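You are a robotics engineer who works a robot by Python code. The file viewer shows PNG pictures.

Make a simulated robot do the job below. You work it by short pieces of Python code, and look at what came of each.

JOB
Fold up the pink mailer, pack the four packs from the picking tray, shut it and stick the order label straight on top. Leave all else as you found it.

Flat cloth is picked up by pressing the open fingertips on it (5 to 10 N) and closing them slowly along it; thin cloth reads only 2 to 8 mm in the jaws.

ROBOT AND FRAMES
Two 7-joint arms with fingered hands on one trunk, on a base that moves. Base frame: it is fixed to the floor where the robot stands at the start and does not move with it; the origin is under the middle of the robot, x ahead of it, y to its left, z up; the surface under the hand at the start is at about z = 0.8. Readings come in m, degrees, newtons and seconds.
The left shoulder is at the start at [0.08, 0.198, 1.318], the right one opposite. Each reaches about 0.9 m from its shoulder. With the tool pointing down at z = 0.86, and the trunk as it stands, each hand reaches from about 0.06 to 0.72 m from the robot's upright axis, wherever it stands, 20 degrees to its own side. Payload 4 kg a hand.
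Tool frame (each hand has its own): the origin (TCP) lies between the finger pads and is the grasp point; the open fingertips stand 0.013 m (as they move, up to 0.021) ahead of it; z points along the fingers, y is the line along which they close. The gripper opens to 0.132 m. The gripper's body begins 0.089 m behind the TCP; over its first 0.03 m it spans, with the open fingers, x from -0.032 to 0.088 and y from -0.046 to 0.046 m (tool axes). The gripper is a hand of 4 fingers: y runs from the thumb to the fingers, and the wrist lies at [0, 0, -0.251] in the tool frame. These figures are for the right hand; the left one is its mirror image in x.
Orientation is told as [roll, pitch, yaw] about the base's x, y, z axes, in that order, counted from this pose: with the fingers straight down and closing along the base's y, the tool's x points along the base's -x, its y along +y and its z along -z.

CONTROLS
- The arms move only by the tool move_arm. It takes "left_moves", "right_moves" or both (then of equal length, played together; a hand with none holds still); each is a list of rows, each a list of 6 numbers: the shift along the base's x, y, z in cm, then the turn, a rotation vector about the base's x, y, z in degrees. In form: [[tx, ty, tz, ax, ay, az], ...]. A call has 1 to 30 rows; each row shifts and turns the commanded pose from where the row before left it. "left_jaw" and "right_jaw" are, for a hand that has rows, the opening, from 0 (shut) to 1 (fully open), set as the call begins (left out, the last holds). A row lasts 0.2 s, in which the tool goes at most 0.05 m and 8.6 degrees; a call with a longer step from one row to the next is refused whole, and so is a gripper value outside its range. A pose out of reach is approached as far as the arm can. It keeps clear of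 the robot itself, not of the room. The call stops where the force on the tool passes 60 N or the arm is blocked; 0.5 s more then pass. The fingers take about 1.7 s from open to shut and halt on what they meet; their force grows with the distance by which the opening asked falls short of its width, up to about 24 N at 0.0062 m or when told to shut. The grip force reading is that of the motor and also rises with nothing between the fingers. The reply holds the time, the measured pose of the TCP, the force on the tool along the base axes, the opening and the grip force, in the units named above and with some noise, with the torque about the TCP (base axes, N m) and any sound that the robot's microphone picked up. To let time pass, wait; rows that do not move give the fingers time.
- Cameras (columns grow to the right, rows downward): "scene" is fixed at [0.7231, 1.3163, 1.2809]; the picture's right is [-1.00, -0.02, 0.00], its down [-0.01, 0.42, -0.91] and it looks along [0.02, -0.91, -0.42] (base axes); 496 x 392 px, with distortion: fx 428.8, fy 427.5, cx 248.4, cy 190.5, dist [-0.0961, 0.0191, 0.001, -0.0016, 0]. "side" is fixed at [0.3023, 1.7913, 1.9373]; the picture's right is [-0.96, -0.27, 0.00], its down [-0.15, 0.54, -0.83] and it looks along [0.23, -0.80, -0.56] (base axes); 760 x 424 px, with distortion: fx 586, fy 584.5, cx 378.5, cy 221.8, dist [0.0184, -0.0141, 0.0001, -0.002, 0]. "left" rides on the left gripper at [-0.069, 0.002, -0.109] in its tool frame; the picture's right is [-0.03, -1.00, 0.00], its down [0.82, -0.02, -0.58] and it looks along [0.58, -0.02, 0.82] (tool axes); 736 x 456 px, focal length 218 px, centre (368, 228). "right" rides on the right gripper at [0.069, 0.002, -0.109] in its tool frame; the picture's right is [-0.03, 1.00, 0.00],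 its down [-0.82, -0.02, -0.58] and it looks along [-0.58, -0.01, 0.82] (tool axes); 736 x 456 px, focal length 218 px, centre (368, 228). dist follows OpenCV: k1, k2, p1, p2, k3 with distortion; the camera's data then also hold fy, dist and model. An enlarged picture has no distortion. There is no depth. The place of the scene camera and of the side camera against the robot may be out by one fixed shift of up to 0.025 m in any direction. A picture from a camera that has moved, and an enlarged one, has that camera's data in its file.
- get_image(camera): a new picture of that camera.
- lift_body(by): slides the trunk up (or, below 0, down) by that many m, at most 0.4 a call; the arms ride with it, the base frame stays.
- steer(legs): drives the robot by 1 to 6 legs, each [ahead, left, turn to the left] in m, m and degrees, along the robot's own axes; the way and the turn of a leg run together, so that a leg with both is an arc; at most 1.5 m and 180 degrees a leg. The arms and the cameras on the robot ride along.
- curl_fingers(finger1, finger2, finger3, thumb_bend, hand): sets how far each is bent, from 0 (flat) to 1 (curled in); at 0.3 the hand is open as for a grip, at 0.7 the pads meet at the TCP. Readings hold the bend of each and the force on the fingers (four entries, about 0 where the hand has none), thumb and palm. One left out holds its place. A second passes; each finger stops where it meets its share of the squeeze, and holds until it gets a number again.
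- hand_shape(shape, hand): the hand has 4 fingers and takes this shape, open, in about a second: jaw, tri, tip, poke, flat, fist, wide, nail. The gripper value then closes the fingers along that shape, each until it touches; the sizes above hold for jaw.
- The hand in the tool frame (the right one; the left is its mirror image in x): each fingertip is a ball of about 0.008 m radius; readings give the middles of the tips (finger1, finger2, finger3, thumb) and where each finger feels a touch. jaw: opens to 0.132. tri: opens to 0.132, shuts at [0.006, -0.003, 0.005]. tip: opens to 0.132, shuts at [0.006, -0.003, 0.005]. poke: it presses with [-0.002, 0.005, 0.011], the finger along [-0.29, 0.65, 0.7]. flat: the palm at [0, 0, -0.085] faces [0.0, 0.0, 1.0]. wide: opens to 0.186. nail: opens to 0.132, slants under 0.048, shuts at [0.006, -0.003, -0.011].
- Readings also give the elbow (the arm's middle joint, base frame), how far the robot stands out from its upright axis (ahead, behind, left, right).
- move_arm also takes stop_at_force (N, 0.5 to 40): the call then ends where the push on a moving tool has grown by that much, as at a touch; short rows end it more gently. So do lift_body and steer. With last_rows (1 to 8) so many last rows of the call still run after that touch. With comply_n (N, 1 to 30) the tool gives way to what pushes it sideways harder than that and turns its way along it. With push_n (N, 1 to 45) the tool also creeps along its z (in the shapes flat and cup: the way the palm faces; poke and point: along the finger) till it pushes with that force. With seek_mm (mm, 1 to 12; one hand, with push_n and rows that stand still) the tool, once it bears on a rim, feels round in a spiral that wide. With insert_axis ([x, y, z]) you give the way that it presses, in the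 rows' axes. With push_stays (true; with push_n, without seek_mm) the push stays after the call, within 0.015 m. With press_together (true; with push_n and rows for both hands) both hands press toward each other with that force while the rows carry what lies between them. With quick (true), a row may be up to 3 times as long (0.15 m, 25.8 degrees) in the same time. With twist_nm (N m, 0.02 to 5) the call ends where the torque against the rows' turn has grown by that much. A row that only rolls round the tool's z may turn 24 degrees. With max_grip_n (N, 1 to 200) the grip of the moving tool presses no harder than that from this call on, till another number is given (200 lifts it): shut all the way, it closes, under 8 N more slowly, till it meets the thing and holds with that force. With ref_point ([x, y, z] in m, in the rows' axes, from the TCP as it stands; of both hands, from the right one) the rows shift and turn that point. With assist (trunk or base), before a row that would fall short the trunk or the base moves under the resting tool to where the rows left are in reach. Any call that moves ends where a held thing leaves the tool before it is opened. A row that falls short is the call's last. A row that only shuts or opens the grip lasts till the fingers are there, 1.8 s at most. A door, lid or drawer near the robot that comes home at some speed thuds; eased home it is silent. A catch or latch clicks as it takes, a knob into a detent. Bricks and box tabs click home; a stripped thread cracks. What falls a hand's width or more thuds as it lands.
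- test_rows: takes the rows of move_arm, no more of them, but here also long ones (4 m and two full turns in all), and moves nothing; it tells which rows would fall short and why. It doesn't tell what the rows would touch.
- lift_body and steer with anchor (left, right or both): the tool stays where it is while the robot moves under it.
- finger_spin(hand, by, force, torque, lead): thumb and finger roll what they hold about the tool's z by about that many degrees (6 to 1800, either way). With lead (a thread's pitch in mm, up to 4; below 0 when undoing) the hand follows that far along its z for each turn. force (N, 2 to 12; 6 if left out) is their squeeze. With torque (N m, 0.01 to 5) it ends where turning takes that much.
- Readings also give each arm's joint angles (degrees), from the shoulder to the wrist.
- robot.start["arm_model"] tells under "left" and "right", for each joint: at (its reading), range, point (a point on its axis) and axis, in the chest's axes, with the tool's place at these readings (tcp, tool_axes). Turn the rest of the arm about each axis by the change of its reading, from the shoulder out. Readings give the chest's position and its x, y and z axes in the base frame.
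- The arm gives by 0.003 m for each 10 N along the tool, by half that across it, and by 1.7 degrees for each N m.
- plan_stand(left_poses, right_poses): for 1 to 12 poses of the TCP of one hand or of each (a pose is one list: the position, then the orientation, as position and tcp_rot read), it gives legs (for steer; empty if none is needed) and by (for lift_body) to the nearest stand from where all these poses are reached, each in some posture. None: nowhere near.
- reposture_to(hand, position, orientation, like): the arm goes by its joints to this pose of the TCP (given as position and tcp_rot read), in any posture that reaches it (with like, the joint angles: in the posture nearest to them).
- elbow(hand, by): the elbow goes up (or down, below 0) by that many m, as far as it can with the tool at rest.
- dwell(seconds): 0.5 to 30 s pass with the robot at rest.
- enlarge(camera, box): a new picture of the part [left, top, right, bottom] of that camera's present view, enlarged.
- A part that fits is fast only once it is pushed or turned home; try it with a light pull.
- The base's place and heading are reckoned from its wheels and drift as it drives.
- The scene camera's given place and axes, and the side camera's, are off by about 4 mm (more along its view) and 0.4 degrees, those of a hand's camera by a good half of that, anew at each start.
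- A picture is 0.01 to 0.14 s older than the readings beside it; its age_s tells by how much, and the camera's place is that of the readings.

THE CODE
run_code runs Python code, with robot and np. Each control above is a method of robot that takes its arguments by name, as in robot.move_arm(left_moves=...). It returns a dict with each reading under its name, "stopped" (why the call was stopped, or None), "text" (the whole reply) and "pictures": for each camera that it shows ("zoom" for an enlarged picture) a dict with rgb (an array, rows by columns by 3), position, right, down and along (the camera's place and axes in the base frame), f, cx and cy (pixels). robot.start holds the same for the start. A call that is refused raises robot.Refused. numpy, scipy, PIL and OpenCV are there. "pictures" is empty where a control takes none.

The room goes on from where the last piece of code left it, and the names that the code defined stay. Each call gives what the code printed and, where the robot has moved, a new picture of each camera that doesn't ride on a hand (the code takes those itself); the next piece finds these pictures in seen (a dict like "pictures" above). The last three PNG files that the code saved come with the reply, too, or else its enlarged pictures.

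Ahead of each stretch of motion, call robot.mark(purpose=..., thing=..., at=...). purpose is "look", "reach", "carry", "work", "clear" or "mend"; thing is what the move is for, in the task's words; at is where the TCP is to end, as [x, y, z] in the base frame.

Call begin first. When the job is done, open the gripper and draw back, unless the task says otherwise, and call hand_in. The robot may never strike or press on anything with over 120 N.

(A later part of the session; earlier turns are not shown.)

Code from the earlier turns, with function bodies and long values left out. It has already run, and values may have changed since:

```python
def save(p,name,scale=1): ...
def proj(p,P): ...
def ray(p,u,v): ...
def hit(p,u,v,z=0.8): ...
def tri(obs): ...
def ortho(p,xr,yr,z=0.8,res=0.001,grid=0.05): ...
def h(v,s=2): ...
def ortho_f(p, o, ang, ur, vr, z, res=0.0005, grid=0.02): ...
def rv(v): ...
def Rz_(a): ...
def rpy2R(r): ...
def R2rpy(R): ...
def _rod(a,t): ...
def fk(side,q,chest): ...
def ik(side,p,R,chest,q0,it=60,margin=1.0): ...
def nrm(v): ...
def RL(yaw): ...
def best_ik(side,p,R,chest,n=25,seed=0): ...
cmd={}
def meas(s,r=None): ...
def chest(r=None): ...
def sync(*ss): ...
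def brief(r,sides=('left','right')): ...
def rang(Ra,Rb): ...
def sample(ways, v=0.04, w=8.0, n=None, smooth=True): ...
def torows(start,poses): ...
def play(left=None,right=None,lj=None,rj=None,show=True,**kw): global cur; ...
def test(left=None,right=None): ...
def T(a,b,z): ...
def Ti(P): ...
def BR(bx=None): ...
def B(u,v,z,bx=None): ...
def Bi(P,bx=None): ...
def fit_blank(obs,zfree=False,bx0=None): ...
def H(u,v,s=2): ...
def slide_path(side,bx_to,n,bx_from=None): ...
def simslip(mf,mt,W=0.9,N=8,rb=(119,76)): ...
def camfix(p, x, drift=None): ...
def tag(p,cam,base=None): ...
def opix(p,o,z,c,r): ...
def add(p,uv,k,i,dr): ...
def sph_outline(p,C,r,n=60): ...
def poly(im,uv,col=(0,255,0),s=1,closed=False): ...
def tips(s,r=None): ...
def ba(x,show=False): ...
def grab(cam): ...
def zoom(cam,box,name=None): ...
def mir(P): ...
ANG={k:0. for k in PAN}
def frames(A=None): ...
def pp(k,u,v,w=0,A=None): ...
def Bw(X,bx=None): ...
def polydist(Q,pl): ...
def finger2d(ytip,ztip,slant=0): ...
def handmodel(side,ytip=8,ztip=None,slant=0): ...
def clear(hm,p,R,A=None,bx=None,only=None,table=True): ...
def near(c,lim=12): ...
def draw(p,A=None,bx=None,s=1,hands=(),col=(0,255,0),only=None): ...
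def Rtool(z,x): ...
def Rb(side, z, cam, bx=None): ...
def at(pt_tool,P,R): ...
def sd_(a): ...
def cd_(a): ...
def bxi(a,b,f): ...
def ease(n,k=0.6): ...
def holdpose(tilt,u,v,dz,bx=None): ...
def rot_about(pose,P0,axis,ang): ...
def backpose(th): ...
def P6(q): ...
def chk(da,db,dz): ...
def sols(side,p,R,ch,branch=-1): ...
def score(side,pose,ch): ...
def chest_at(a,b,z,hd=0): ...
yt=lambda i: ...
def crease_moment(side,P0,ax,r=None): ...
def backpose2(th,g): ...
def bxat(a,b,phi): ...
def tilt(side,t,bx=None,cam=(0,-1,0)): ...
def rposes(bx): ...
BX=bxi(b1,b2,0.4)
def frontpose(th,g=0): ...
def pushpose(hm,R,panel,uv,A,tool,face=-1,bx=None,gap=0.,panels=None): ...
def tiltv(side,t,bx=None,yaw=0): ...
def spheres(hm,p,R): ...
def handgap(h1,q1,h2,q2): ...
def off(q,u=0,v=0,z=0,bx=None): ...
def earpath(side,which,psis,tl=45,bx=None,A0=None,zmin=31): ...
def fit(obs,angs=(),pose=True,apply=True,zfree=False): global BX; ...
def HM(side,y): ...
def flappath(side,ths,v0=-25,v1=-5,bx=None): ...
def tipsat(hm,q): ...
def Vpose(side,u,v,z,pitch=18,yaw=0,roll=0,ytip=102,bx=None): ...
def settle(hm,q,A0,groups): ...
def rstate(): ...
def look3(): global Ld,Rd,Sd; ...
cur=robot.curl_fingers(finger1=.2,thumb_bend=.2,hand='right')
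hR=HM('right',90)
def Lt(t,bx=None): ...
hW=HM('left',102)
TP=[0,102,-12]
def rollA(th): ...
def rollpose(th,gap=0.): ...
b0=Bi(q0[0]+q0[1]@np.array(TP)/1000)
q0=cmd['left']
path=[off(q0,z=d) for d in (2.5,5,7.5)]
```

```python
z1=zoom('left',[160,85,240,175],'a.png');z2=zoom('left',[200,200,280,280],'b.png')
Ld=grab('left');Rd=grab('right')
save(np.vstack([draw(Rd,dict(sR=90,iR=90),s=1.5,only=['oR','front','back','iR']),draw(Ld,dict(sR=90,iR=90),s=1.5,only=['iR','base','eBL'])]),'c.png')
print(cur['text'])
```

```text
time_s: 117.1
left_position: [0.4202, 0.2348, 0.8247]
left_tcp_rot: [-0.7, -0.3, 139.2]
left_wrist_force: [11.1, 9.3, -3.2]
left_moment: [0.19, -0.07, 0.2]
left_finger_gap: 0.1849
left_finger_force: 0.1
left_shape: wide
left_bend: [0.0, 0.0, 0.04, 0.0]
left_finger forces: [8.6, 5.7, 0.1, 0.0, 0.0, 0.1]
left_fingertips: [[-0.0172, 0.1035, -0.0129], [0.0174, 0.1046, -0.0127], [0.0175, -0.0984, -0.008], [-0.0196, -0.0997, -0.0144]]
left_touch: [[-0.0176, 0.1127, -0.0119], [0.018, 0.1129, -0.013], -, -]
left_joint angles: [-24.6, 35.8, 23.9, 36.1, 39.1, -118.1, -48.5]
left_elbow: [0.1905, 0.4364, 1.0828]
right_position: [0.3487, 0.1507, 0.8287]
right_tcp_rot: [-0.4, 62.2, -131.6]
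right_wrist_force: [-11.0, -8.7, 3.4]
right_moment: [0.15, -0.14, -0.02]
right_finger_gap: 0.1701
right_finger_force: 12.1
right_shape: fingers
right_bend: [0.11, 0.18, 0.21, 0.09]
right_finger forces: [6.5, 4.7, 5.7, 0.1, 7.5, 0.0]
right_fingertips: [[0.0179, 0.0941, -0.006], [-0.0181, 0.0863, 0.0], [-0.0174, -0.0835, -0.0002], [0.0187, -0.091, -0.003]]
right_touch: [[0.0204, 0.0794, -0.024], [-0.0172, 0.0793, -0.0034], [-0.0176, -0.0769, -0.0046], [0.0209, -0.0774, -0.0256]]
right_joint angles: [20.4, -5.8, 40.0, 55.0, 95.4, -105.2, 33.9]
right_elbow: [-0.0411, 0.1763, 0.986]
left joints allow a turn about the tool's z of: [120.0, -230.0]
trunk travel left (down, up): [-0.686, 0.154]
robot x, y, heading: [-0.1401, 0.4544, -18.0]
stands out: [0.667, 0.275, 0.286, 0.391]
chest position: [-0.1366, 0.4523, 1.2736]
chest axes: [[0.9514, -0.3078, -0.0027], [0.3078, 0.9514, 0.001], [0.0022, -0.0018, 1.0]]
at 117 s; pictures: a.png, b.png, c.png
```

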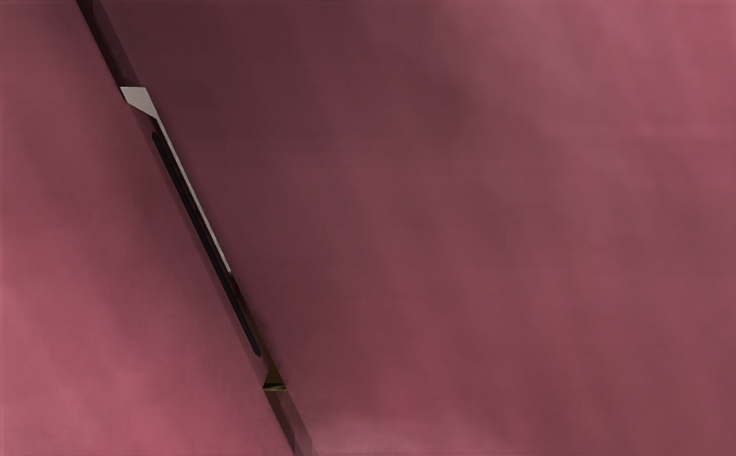

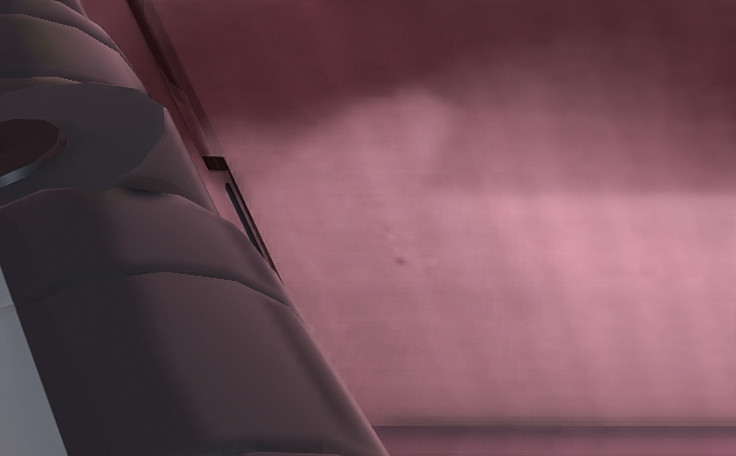

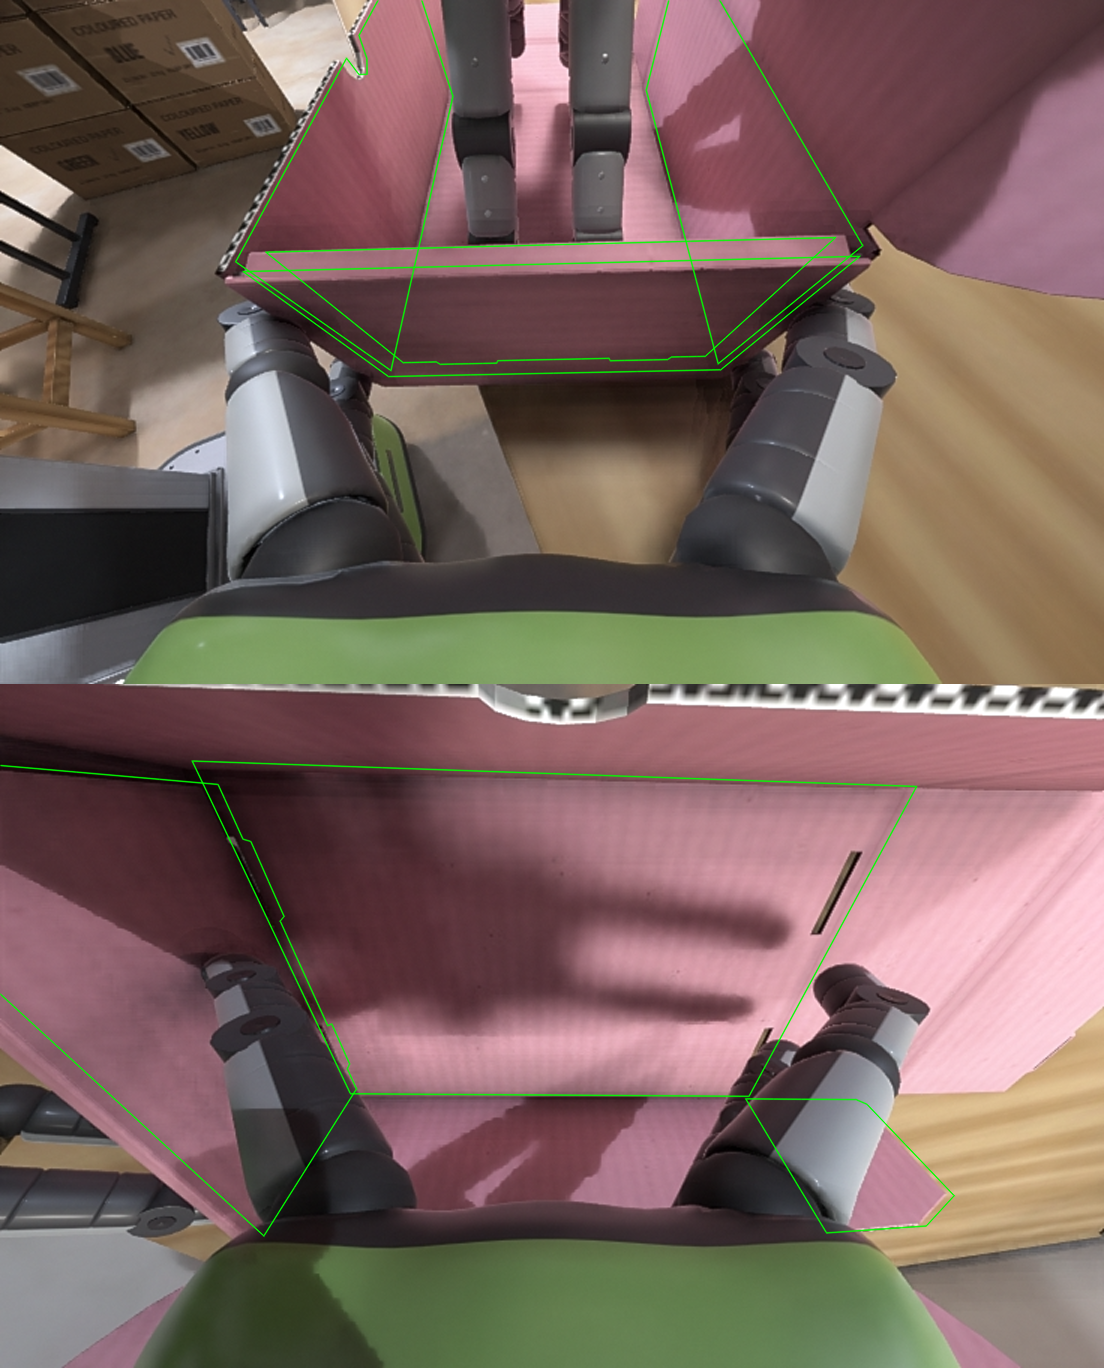

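```python
q0=cmd['left']
path=[off(q0,u=a,z=d) for a,d in ((2,-3),(4,-6),(5.5,-9),(6,-12),(6,-15),(6,-15))]
robot.mark(purpose='work',thing='right inner wall of the pink mailer',at=[float(x) for x in path[-1][0]])
play(left=path);rstate();print(cur['right_finger forces'],[np.round(Bi(t),1) for t in tips('left')])
z1=zoom('left',[150,75,250,195],'a.png');z2=zoom('right',[130,140,260,220],'b.png');z3=zoom('scene',[355,140,425,195],'c.png')
```

```text
t=118.8 stopped=None
 left p=[0.4198, 0.2303, 0.8174] rot=[1.7, 0.1, 138.6] F=[16.3, 20.4, 8.4] M=[-1.05, 0.88, -0.13] gap=0.185 fingerF=[13.3, 12.7, 0.0, 0.0, 0.0, 0.0] q=[-24, 36, 22, 36, 40, -116, -51]
  left_touch: [[-0.0173, 0.1138, -0.0142], [0.0204, 0.1144, -0.014], None, None]
  right_touch: [[0.0204, 0.0803, -0.0242], [-0.0165, 0.08, -0.0047], [-0.0165, -0.0761, -0.0057], [0.0201, -0.0771, -0.0261]]
  left joints allow a turn about the tool's z of: [120.0, -230.0]
  heard: click, click
  err left [5.6 5.5 4.6] mm 1.7 deg
[array([114.1,  94.3,  49.1]), array([125.6,  86.9,  13.3]), array([124.8, -83.9,  14. ]), array([112.2, -91.3,  48.6])] [0.1, 0.18, 0.21, 0.09] F box [21.3  0.3  2.1] left [-26.1  -1.2   8.4]
touch [array([128.3,  80.1,  58. ]), array([128.2,  79.6,  16.3]), array([129.2, -76.5,  17.3]), array([130.3, -77.3,  59.2])]
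[8.4, 6.0, 5.4, 0.0, 8.7, 0.1] [array([111.4, -17.4,  34.5]), array([111.7,  18.1,  34.5]), array([-91.1,  18.2,  23. ]), array([-92.7, -18.9,  29.3])]
at 119 s; pictures: scene, side, a.png, b.png, c.png
```

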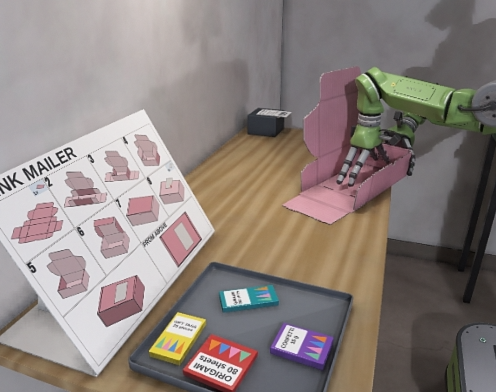

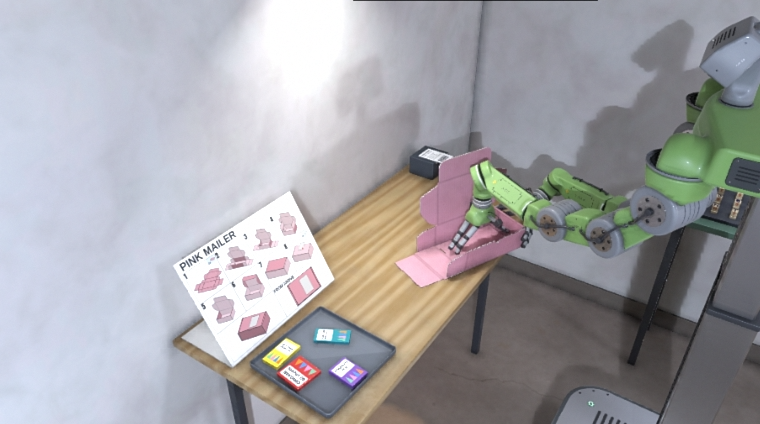

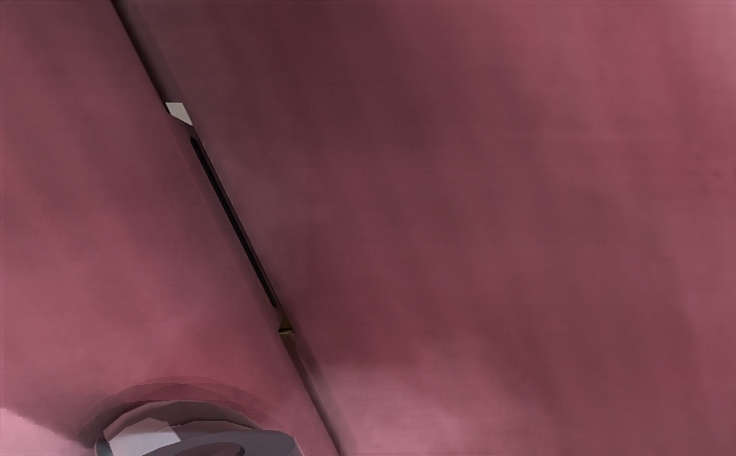

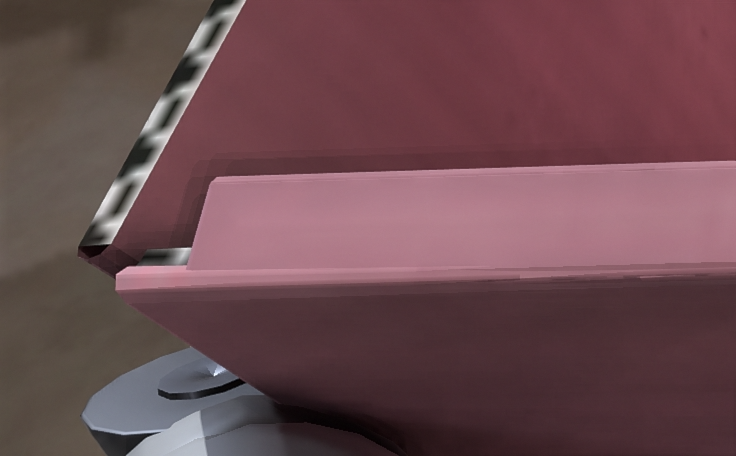

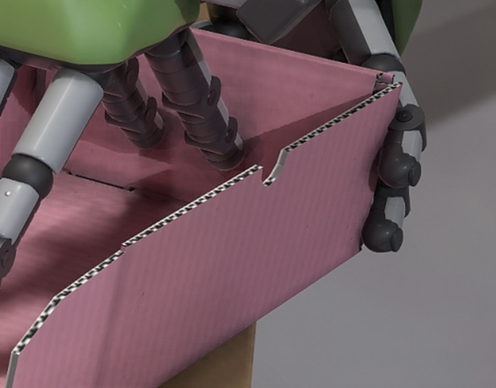

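```python
ANG.update(sR=90,iR=90,oR=90)
print(np.round(Ti(chest()[0])),np.round(Ti(cur['right_elbow'])))
for (a,b,phi) in ((50,-29,-12),(55,0,-15),(60,0,-18),(60,30,-18),(70,0,-22),(45,0,-10)):
    bx=bxat(a,b,phi);p=slide_path('right',bx,10)
    print((a,b,phi),score('right',p[-1],chest()),'flap end a',np.round([Ti(B(-279,v,0,bx))[0] for v in(-70,-40,0)]),'corners',np.round([Ti(B(u,v,0,bx))[0] for u,v in((-120,-76),(120,-76),(-120,76))]));test(right=p)
```

```text
[-517.   10.  473.] [-342. -226.  187.]
(50, -29, -12) -99 flap end a [-76. -47.  -8.] corners [-49.   1.  99.]
right hand would fall short: row 8, 9 (row 8: the arm is stretched; short by 0.004 m and 3.0 degrees; the last pose is in reach with the trunk moved by -0.05 m; with assist the robot looks for a place from which the rows are in reach)
right fingertips at the last pose, as now bent (base frame): [[0.479, 0.131, 0.847], [0.47, 0.12, 0.812], [0.299, 0.137, 0.813], [0.294, 0.15, 0.848]]
(55, 0, -15) -99 flap end a [-85. -56. -17.] corners [-49.  13.  97.]
right hand would fall short: row 8, 9 (row 8: the arm is stretched; short by 0.007 m and 4.0 degrees; the last pose is in reach with the trunk moved by -0.1 m; with assist the robot looks for a place from which the rows are in reach)
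right fingertips at the last pose, as now bent (base frame): [[0.498, 0.161, 0.847], [0.49, 0.15, 0.812], [0.319, 0.158, 0.813], [0.312, 0.171, 0.848]]
(60, 0, -18) -99 flap end a [-93. -64. -26.] corners [-49.  25.  95.]
right hand would fall short: row 7, 8, 9, 10 (row 7: the arm is stretched; short by 0.009 m and 5.0 degrees; the last pose is in reach with the trunk moved by -0.15 m; with assist the robot looks for a place from which the rows are in reach)
right fingertips at the last pose, as now bent (base frame): [[0.509, 0.165, 0.847], [0.501, 0.153, 0.812], [0.33, 0.152, 0.813], [0.323, 0.164, 0.848]]
(60, 30, -18) -99 flap end a [-93. -64. -26.] corners [-49.  25.  95.]
right hand would fall short: row 7, 8, 9, 10 (row 7: the arm is stretched; short by 0.008 m and 4.0 degrees; the last pose is in reach with the trunk moved by -0.15 m; with assist the robot looks for a place from which the rows are in reach)
right fingertips at the last pose, as now bent (base frame): [[0.518, 0.193, 0.847], [0.51, 0.182, 0.812], [0.339, 0.18, 0.813], [0.332, 0.193, 0.848]]
(70, 0, -22) -99 flap end a [-99. -72. -35.] corners [-45.  44.  96.]
right hand would fall short: row 6, 7, 8, 9, 10 (row 6: the arm is stretched; short by 0.006 m and 3.0 degrees; no clear posture reaches the last pose from here; it does with the base 0.2 m ahead and 0.0 to the left; it does with the tool turned by [-20.0, -12.0, -19.0] degrees about the base axes; with assist the robot looks for a place from which the rows are in reach)
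right fingertips at the last pose, as now bent (base frame): [[0.526, 0.169, 0.847], [0.518, 0.157, 0.812], [0.348, 0.143, 0.813], [0.34, 0.155, 0.848]]
(45, 0, -10) -99 flap end a [-72. -43.  -3.] corners [-51.  -9.  99.]
every row is in reach
right fingertips at the last pose, as now bent (base frame): [[0.478, 0.157, 0.847], [0.469, 0.147, 0.812], [0.299, 0.169, 0.813], [0.294, 0.183, 0.848]]
at 119 s; pictures: scene, side
```

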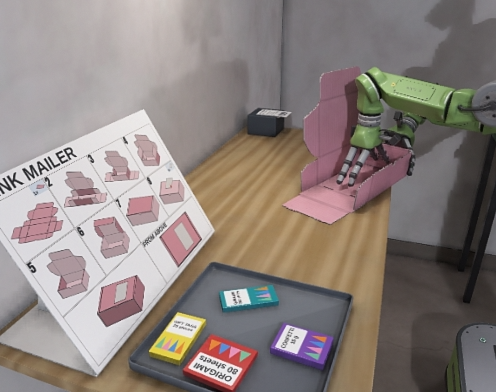

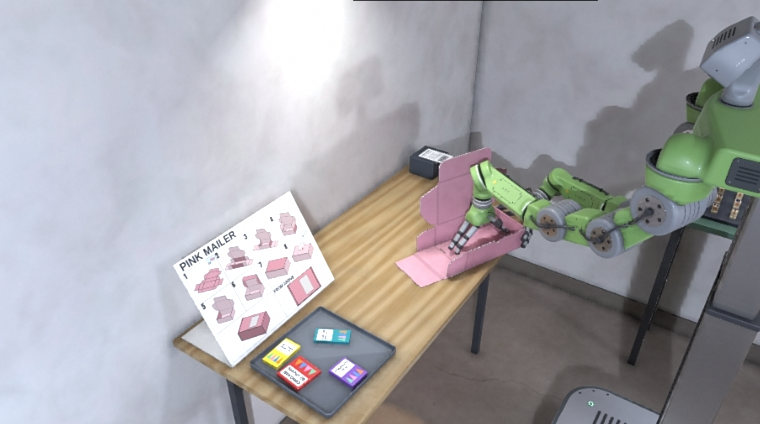

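```python
ch=chest()
def Lty(t,yaw=0,bx=None): return Rz_(yaw)@Lt(t,bx)
for (a,b,phi) in ((45,0,-10),(45,40,-12),(45,70,-13),(48,100,-14)):
    bx=bxat(a,b,phi);p=slide_path('right',bx,10)
    Lp=[(B(-165,0,40,bx),tiltv('left',50,bx)),(B(-45,0,35,bx),tiltv('left',50,bx)),at([0,31,8],B(-262,-40,-10,bx),Lty(70,0,bx)),at([0,31,8],B(-262,-40,-10,bx),Lty(65,15,bx)),at([0,31,8],B(-131,-10,140,bx),Lt(45,bx)),(B(-103,0,90,bx),Lt(0,bx)),(B(-117,0,20,bx),Lt(0,bx))]
    print((a,b,phi),'R',score('right',p[-1],ch),score('right',(B(30,10,20,bx),tiltv('right',25,bx)),ch),'L',[score('left',q,ch) for q in Lp],'flap end a',np.round([Ti(B(-279,v,0,bx))[0] for v in(-70,-40,0)]));test(right=p)
```

```text
(45, 0, -10) R -99 42 L [40, 54, 25, 39, 27, 25, 36] flap end a [-72. -43.  -3.]
every row is in reach
right fingertips at the last pose, as now bent (base frame): [[0.478, 0.157, 0.847], [0.469, 0.147, 0.812], [0.299, 0.169, 0.813], [0.294, 0.183, 0.848]]
(45, 40, -12) R -99 43 L [36, 51, 24, 36, 24, 23, 35] flap end a [-81. -52. -13.]
right hand would fall short: row 10 (row 10: the arm is stretched; short by 0.003 m and 1.0 degrees; the last pose is in reach with the trunk moved by -0.15 m; with assist the robot looks for a place from which the rows are in reach)
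right fingertips at the last pose, as now bent (base frame): [[0.494, 0.198, 0.847], [0.485, 0.187, 0.812], [0.315, 0.204, 0.813], [0.309, 0.217, 0.848]]
(45, 70, -13) R -99 42 L [33, 48, 21, 33, 22, 23, 35] flap end a [-86. -57. -18.]
right hand would fall short: row 9, 10 (row 9: the arm is stretched; short by 0.003 m and 1.0 degrees; the last pose is in reach with the trunk moved by -0.15 m; with assist the robot looks for a place from which the rows are in reach)
right fingertips at the last pose, as now bent (base frame): [[0.505, 0.228, 0.847], [0.496, 0.217, 0.812], [0.326, 0.231, 0.813], [0.32, 0.244, 0.848]]
(48, 100, -14) R -99 39 L [31, 46, -99, 31, 22, 23, 34] flap end a [-87. -58. -19.]
right hand would fall short: row 9, 10 (row 9: the arm is stretched; short by 0.008 m and 2.0 degrees; the last pose is in reach with the trunk moved by -0.3 m; with assist the robot looks for a place from which the rows are in reach)
right fingertips at the last pose, as now bent (base frame): [[0.519, 0.257, 0.847], [0.511, 0.246, 0.812], [0.34, 0.257, 0.813], [0.334, 0.27, 0.848]]
at 119 s; pictures: scene, side
```

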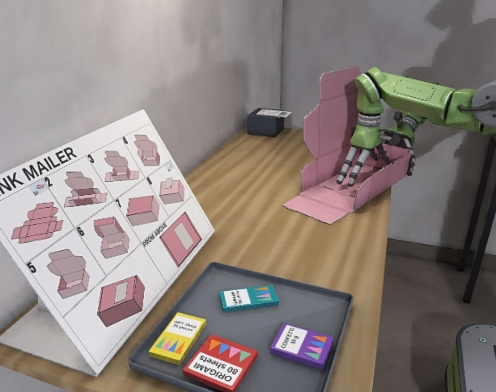

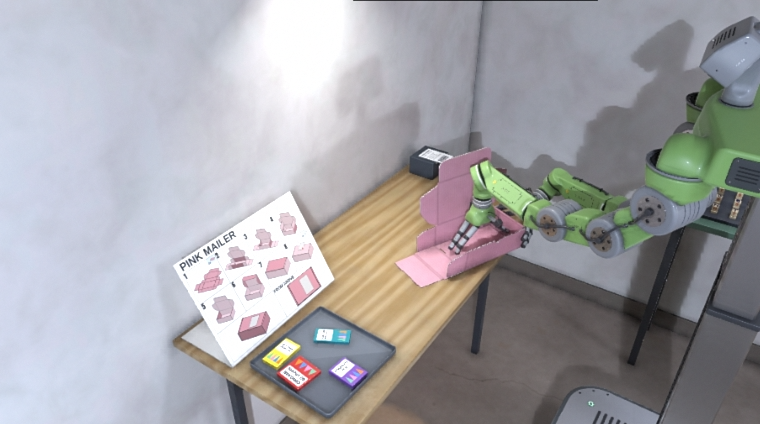

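```python
ANG.update(front=85.5,back=85.5)
bxN=bxat(41,15,-10)
q0=cmd['left']
waitL=(B(-222,-4,105,bxN),tiltv('left',55,bxN))
Rm=Rz_(45)@Lt(12)
ways=[q0,(*off(q0,u=-17,z=6),.018),(B(-20,-5,75),Lt(0),.045),(B(-50,-25,135),Rz_(12)@Lt(3),.045),(B(-120,-85,150),Rm,.045),waitL]
L=sample(ways,v=.04,w=8.3)
n=len(L);k0=5
sw=slide_path('right',bxN,n-k0)
Rr=[cmd['right']]*k0+sw
fs=np.r_[np.zeros(k0),ease(n-k0)]
for i,(q,r,f) in enumerate(zip(L,Rr,fs)):
    bx=bxi(BX,bxN,f);print(i,np.round(Bi(q[0],bx)),near(clear(hW,*q,bx=bx),25),near(clear(hR,*r,bx=bx),8).get('table'))
test(left=L,right=Rr)
```

```text
0 [-1.  0. 19.] {'iR': (3.0, 'f1T'), 'eFR': (6.2, 'f1T'), 'eBR': (6.2, 'f2T'), 'oR': (9.2, 'f1T'), 'base': (19.7, 'f1T'), 'table': (22.7, 'f1T'), 'oL': (24.6, 'f3T')} (7.5, 'f2T')
1 [-14.  -2.  54.] {'iR': (16.1, 'f1T'), 'eFR': (19.3, 'f1T'), 'eBR': (19.3, 'f2T'), 'sR': (20.2, 'f1T'), 'oR': (22.3, 'f1T')} (7.5, 'f2T')
2 [-29. -10.  98.] {} (7.5, 'f2T')
3 [-48. -23. 134.] {} (7.5, 'f2T')
4 [-65. -37. 141.] {} (7.5, 'f2T')
5 [-82. -49. 145.] {} (7.5, 'f2T')
6 [-100.  -59.  148.] {} (7.5, 'f2T')
7 [-115.  -66.  150.] {} (7.5, 'f2T')
8 [-129.  -67.  150.] {} (7.5, 'f2T')
9 [-142.  -66.  149.] {} (7.5, 'f2T')
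10 [-155.  -61.  148.] {} (7.5, 'f2T')
11 [-167.  -53.  147.] {} (7.5, 'f2T')
12 [-177.  -44.  145.] {} (7.5, 'f2T')
13 [-187.  -34.  142.] {'dL': (18.1, 'f2T')} (7.5, 'f2T')
14 [-195.  -25.  138.] {'dL': (5.5, 'f2T')} (7.5, 'f2T')
15 [-202.  -17.  133.] {'dL': (4.0, 'f2T')} (7.5, 'f2T')
16 [-209.  -11.  128.] {'dL': (-1.0, 'f1T')} (7.5, 'f2T')
17 [-214.   -7.  121.] {'dL': (8.3, 'f1T')} (7.5, 'f2T')
18 [-219.   -5.  114.] {'dL': (23.2, 'f1T')} (7.5, 'f2T')
19 [-222.   -4.  105.] {} (7.5, 'f2T')
every row is in reach
left fingertips at the last pose, as now bent (base frame): [[0.525, 0.499, 0.928], [0.528, 0.52, 0.899], [0.326, 0.541, 0.895], [0.322, 0.525, 0.929]]
right fingertips at the last pose, as now bent (base frame): [[0.479, 0.173, 0.847], [0.47, 0.162, 0.812], [0.3, 0.185, 0.813], [0.295, 0.198, 0.848]]
at 119 s; pictures: scene, side
```

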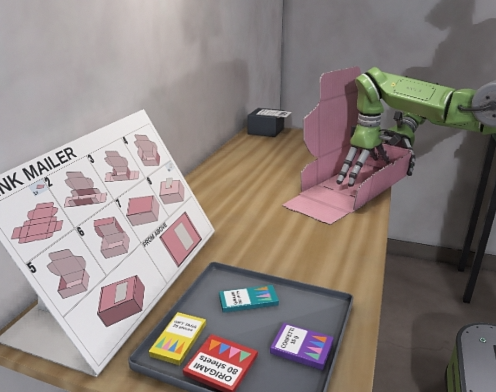

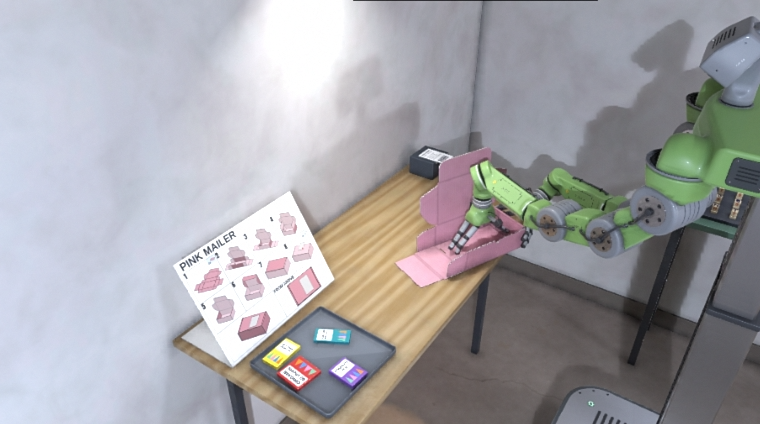

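```python
waitL=(B(-230,-4,85,bxN),tiltv('left',57,bxN))
ways=[q0,(*off(q0,u=-17,z=6),.018),(B(-20,-5,75),Lt(0),.045),(B(-55,-28,135),Rz_(12)@Lt(3),.045),(B(-135,-100,140),Rm,.045),waitL]
L=sample(ways,v=.04,w=8.3)
n=len(L);k0=5
Rr=[cmd['right']]*k0+slide_path('right',bxN,n-k0)
fs=np.r_[np.zeros(k0),ease(n-k0)];worst=[]
for i,(q,r,f) in enumerate(zip(L,Rr,fs)):
    if i>1: worst.append(min(v[0] for v in clear(hW,*q,bx=bxi(BX,bxN,f)).values()))
print(worst)
r=test(left=L,right=Rr)
if min(worst)>14 and 'every row' in r['text']:
    robot.mark(purpose='work',thing='pink mailer',at=[float(x) for x in Rr[-1][0]])
    play(left=L,right=Rr);BX=bxN;rstate()
    Ld=grab('left');Rd=grab('right')
    save(np.vstack([draw(Rd,s=1.5,only=['oR','front','back','base']),draw(Ld,s=1.5,only=['iL','oL','base','eBL','eFL','iR'])]),'c.png')
```

```text
[44.2, 60.6, 59.0, 63.0, 72.4, 82.8, 82.4, 75.9, 66.5, 54.4, 40.4, 25.7, 17.4, 15.2, 13.3, 24.4, 40.2, 55.0]
every row is in reach
left fingertips at the last pose, as now bent (base frame): [[0.526, 0.508, 0.908], [0.529, 0.527, 0.878], [0.327, 0.549, 0.874], [0.323, 0.534, 0.909]]
right fingertips at the last pose, as now bent (base frame): [[0.479, 0.173, 0.847], [0.47, 0.162, 0.812], [0.3, 0.185, 0.813], [0.295, 0.198, 0.848]]
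at 119 s; pictures: scene, side
```

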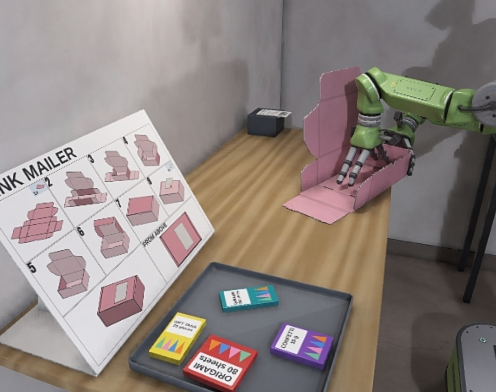

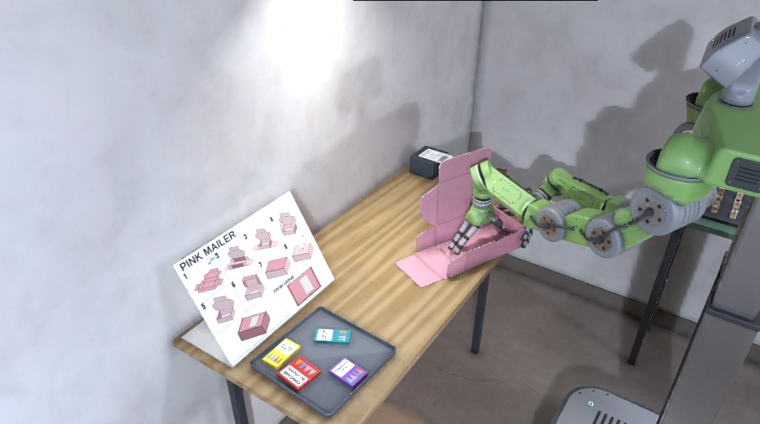

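```python
ways=[q0,(*off(q0,u=-17,z=6),.018),(B(-20,-5,75),Lt(0),.045),(B(-55,-28,135),Rz_(12)@Lt(3),.045),(B(-148,-108,136),Rm,.045),waitL]
L=sample(ways,v=.04,w=8.3)
n=len(L);k0=5
Rr=[cmd['right']]*k0+slide_path('right',bxN,n-k0)
fs=np.r_[np.zeros(k0),ease(n-k0)];worst=[]
for i,(q,r,f) in enumerate(zip(L,Rr,fs)):
    if i>1: worst.append(min(v[0] for v in clear(hW,*q,bx=bxi(BX,bxN,f)).values()))
print(worst)
r=test(left=L,right=Rr)
if min(worst)>14 and 'every row' in r['text']:
    robot.mark(purpose='work',thing='pink mailer',at=[float(x) for x in Rr[-1][0]])
    play(left=L,right=Rr);BX=bxN;rstate()
    Ld=grab('left');Rd=grab('right')
    save(np.vstack([draw(Rd,s=1.5,only=['oR','front','back','base']),draw(Ld,s=1.5,only=['iL','oL','base','eBL','eFL','iR'])]),'c.png')
```

```text
[44.3, 60.8, 57.8, 63.4, 76.0, 89.3, 88.3, 80.3, 69.3, 55.7, 40.4, 26.0, 20.4, 14.8, 14.8, 26.1, 41.1, 55.0]
every row is in reach
left fingertips at the last pose, as now bent (base frame): [[0.527, 0.508, 0.908], [0.529, 0.527, 0.878], [0.327, 0.549, 0.874], [0.323, 0.534, 0.909]]
right fingertips at the last pose, as now bent (base frame): [[0.479, 0.173, 0.847], [0.47, 0.162, 0.812], [0.3, 0.185, 0.813], [0.295, 0.198, 0.848]]
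t=123.7 stopped=None
 left p=[0.4233, 0.5199, 0.8851] rot=[0.5, -56.9, -97.8] F=[-0.7, 0.1, 0.1] M=[-0.02, -0.01, 0.01] gap=0.184 fingerF=[0.1, 0.1, 0.0, 0.1, 0.1, 0.0] q=[32, -3, 74, 14, 102, -132, 32]
 right p=[0.3867, 0.1832, 0.8282] rot=[-0.4, 62.3, -97.3] F=[0.3, 0.1, -0.3] M=[0.0, 0.01, 0.01] gap=0.167 fingerF=[4.1, 3.6, 4.5, 0.0, 3.7, 0.0] q=[12, 52, 2, 14, 97, -121, 11]
  right_touch: [[0.02, 0.0818, -0.0128], [-0.0169, 0.0787, 0.0007], [-0.0188, -0.0769, 0.0002], [0.0205, -0.0796, -0.0147]]
  left joints allow a turn about the tool's z of: [240.0, -140.0]
  right joints allow a turn about the tool's z of: [170.0, -180.0]
  err left [0.6 0.1 0.6] mm 0.3 deg
  err right [ 4.7  3.7 -0.9] mm 0.8 deg
[array([104.1,  94.7,  46.2]), array([116.5,  88.5,  12. ]), array([116.2, -80. ,  11.7]), array([103. , -86.6,  46.9])] [0.12, 0.2, 0.21, 0.09] F box [-0.1  0.3 -0.3] left [-0.  -0.7  0.1]
touch [array([109.9,  85.1,  52.1]), array([115.2,  81.9,  13.2]), array([117.5, -73.7,  12.2]), array([112.5, -76.3,  53.9])]
at 124 s; pictures: scene, side, c.png
```

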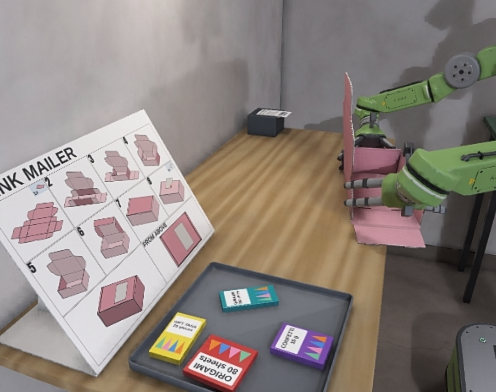

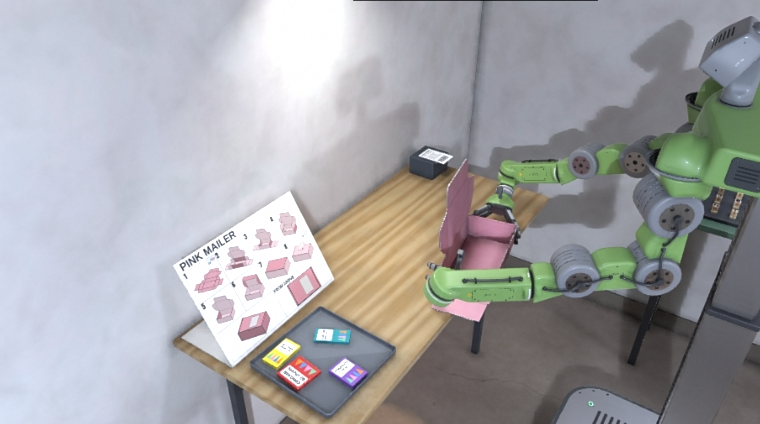

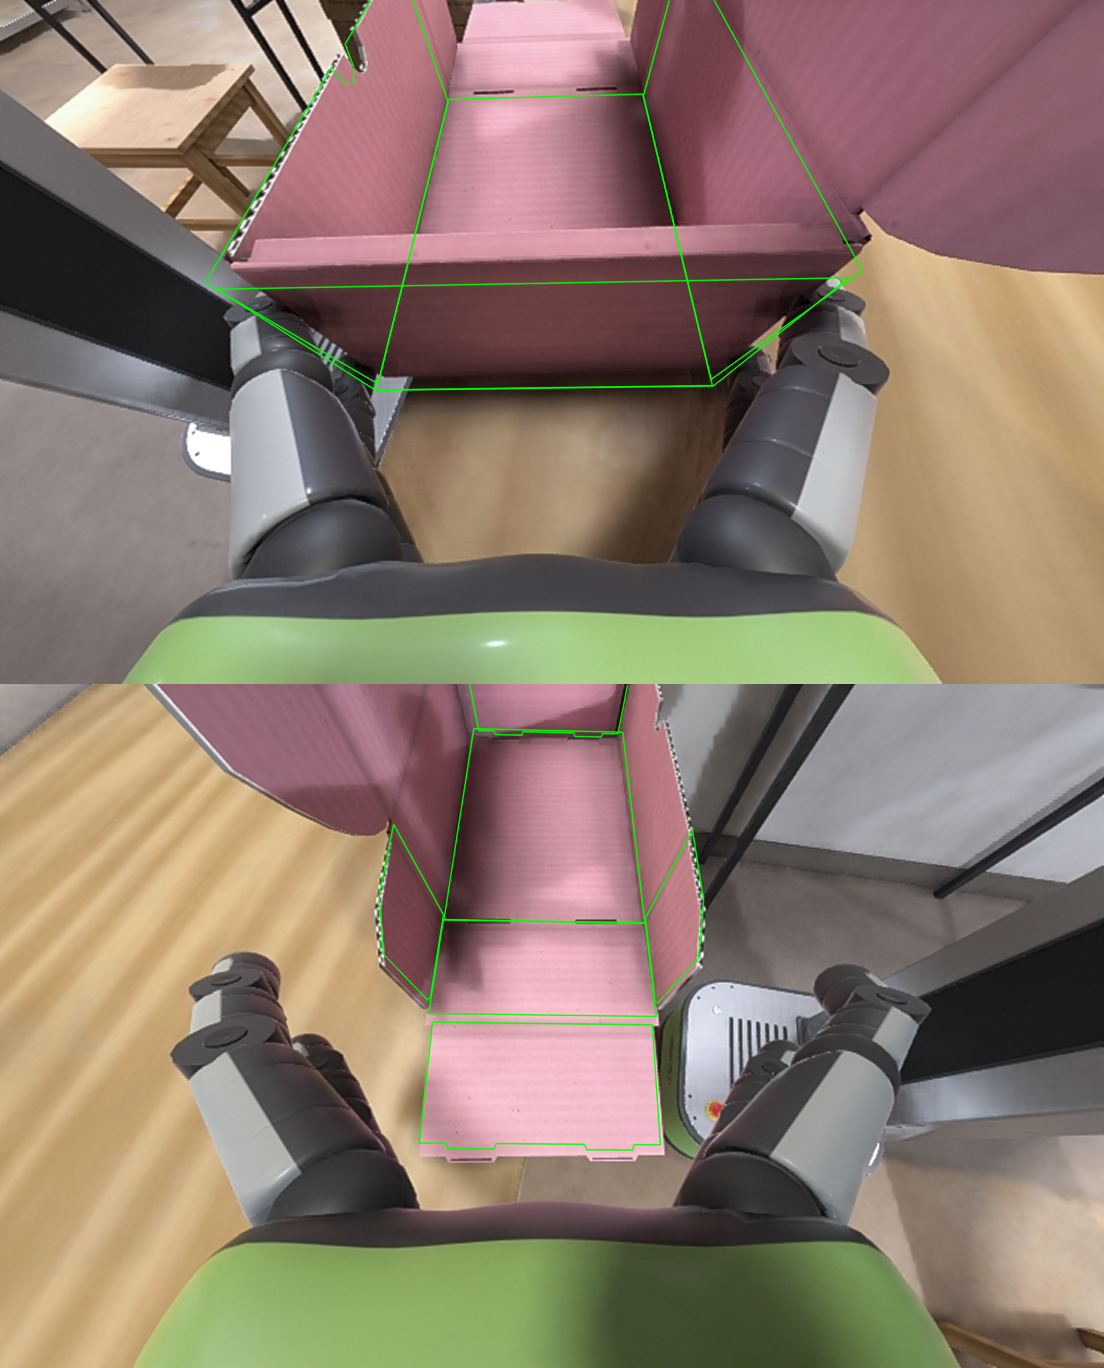

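```python
BX=dict(c=bxN['c']+BR(bxN)@np.array([-6,2,0])/1000,ang=bxN['ang'])
sync('right');q0=cmd['right'];print(np.round(Bi(q0[0])))
def TR(t): return tiltv('right',t)
q1=(B(150,-4,48),TR(50))
back=sample([q0,(B(128,1,37),TR(58),.02),q1],v=.025,w=6)
for q in back: print(np.round(Bi(q[0])),near(clear(HM('right',102),*q),14))
over=at([-18,0,11],B(62,6,98),TR(27))
p2=sample([q1,(B(158,-12,62),TR(45),.008),(B(152,-14,100),TR(37),.02),(B(115,-6,122),TR(31),.03),over],v=.03,w=6)
for i,q in enumerate(p2):
    print(np.round(Bi(q[0])),[near(clear(HM('right',y),*q),12) for y in (max(42,102-8*i),max(42,102-14*(i+1)))])
test(right=back+p2)
```

```text
[114.   1.  29.]
[127.   1.  36.] {'dR': (12.3, 'f1m'), 'front': (12.9, 'thd'), 'eFR': (13.2, 'thd')}
[138.  -1.  43.] {'dR': (11.2, 'f1m')}
[150.  -4.  48.] {'dR': (13.1, 'f1m')}
[155.  -8.  51.] [{}, {}]
[158. -12.  59.] [{'dR': (9.1, 'f1d')}, {}]
[157. -13.  73.] [{'dR': (3.4, 'f1T')}, {'oR': (11.2, 'f1T')}]
[153. -14.  95.] [{'dR': (10.8, 'f1T')}, {}]
[138. -11. 114.] [{}, {}]
[109.  -5. 122.] [{}, {}]
[ 81.   1. 121.] [{}, {}]
[ 51.   6. 116.] [{}, {}]
every row is in reach
right fingertips at the last pose, as now bent (base frame): [[0.49, 0.246, 0.928], [0.48, 0.218, 0.908], [0.313, 0.24, 0.906], [0.31, 0.272, 0.927]]
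at 124 s; pictures: scene, side
```

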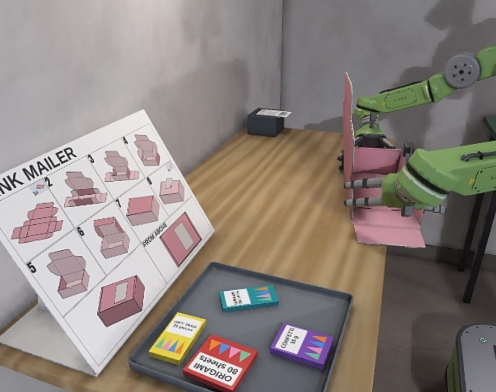

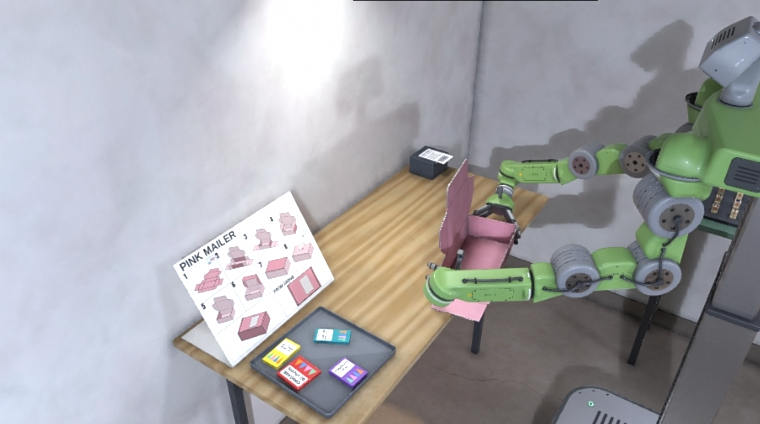

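```python
q1=(B(152,-10,48),TR(50))
back=sample([q0,(B(128,0,37),TR(58),.02),q1],v=.025,w=6)
p2=sample([q1,(B(160,-24,62),TR(45),.007),(B(154,-26,100),TR(37),.02),(B(115,-12,122),TR(31),.03),over],v=.03,w=6)
robot.mark(purpose='clear',thing='right end of the pink mailer',at=[float(x) for x in q1[0]])
cur=robot.hand_shape(shape='wide',hand='right');brief(cur,['right'])
play(right=back)
robot.mark(purpose='reach',thing='floor of the pink mailer',at=[float(x) for x in over[0]])
if not cur['stopped']: play(right=p2,rj=0.37)
print([np.round(Bi(t),1) for t in tips('right')])
Ld=grab('left');Rd=grab('right')
save(draw(Rd,s=2,only=['oL','iL','front','back','base']),'a.png');save(draw(Ld,s=2,only=['iL','oL','base','eBL','eFL','iR']),'b.png')
```

```text
t=124.6 stopped=None
 right p=[0.3868, 0.1832, 0.8282] rot=[-0.4, 62.3, -97.5] F=[0.3, -0.1, 0.2] M=[0.0, 0.01, 0.0] gap=0.158 fingerF=[0.0, 0.1, 0.1, 0.0, 0.0, 0.1] q=[12, 52, 2, 14, 97, -121, 11]
t=126.3 stopped=None
 right p=[0.3688, 0.1489, 0.8494] rot=[0.0, 49.9, -97.4] F=[0.6, -0.9, 0.0] M=[0.0, 0.02, -0.03] gap=0.184 fingerF=[0.0, 0.0, 0.1, 0.0, 0.0, 0.0] q=[13, 29, 27, 30, 96, -133, 30]
  right joints allow a turn about the tool's z of: [150.0, -210.0]
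  err right [-2.   1.5  1.9] mm 0.1 deg
t=129.4 stopped=None
 right p=[0.3999, 0.2473, 0.9133] rot=[0.1, 26.8, -97.5] F=[0.6, -0.4, 0.1] M=[0.0, 0.02, -0.01] gap=0.068 fingerF=[0.0, 0.0, 0.0, 0.1, 0.1, 0.0] q=[-6, 15, 52, 40, 79, -136, 55]
  right joints allow a turn about the tool's z of: [130.0, -250.0]
  err right [ 0.3  1.7 -2.2] mm 0.3 deg
[array([ 31. ,  48.3, 118. ]), array([ 63.5,  48.3, 101.5]), array([ 62.7, -36. , 101.5]), array([ 29.7, -35.5, 118.7])]
at 129 s; pictures: scene, side, a.png, b.png
```

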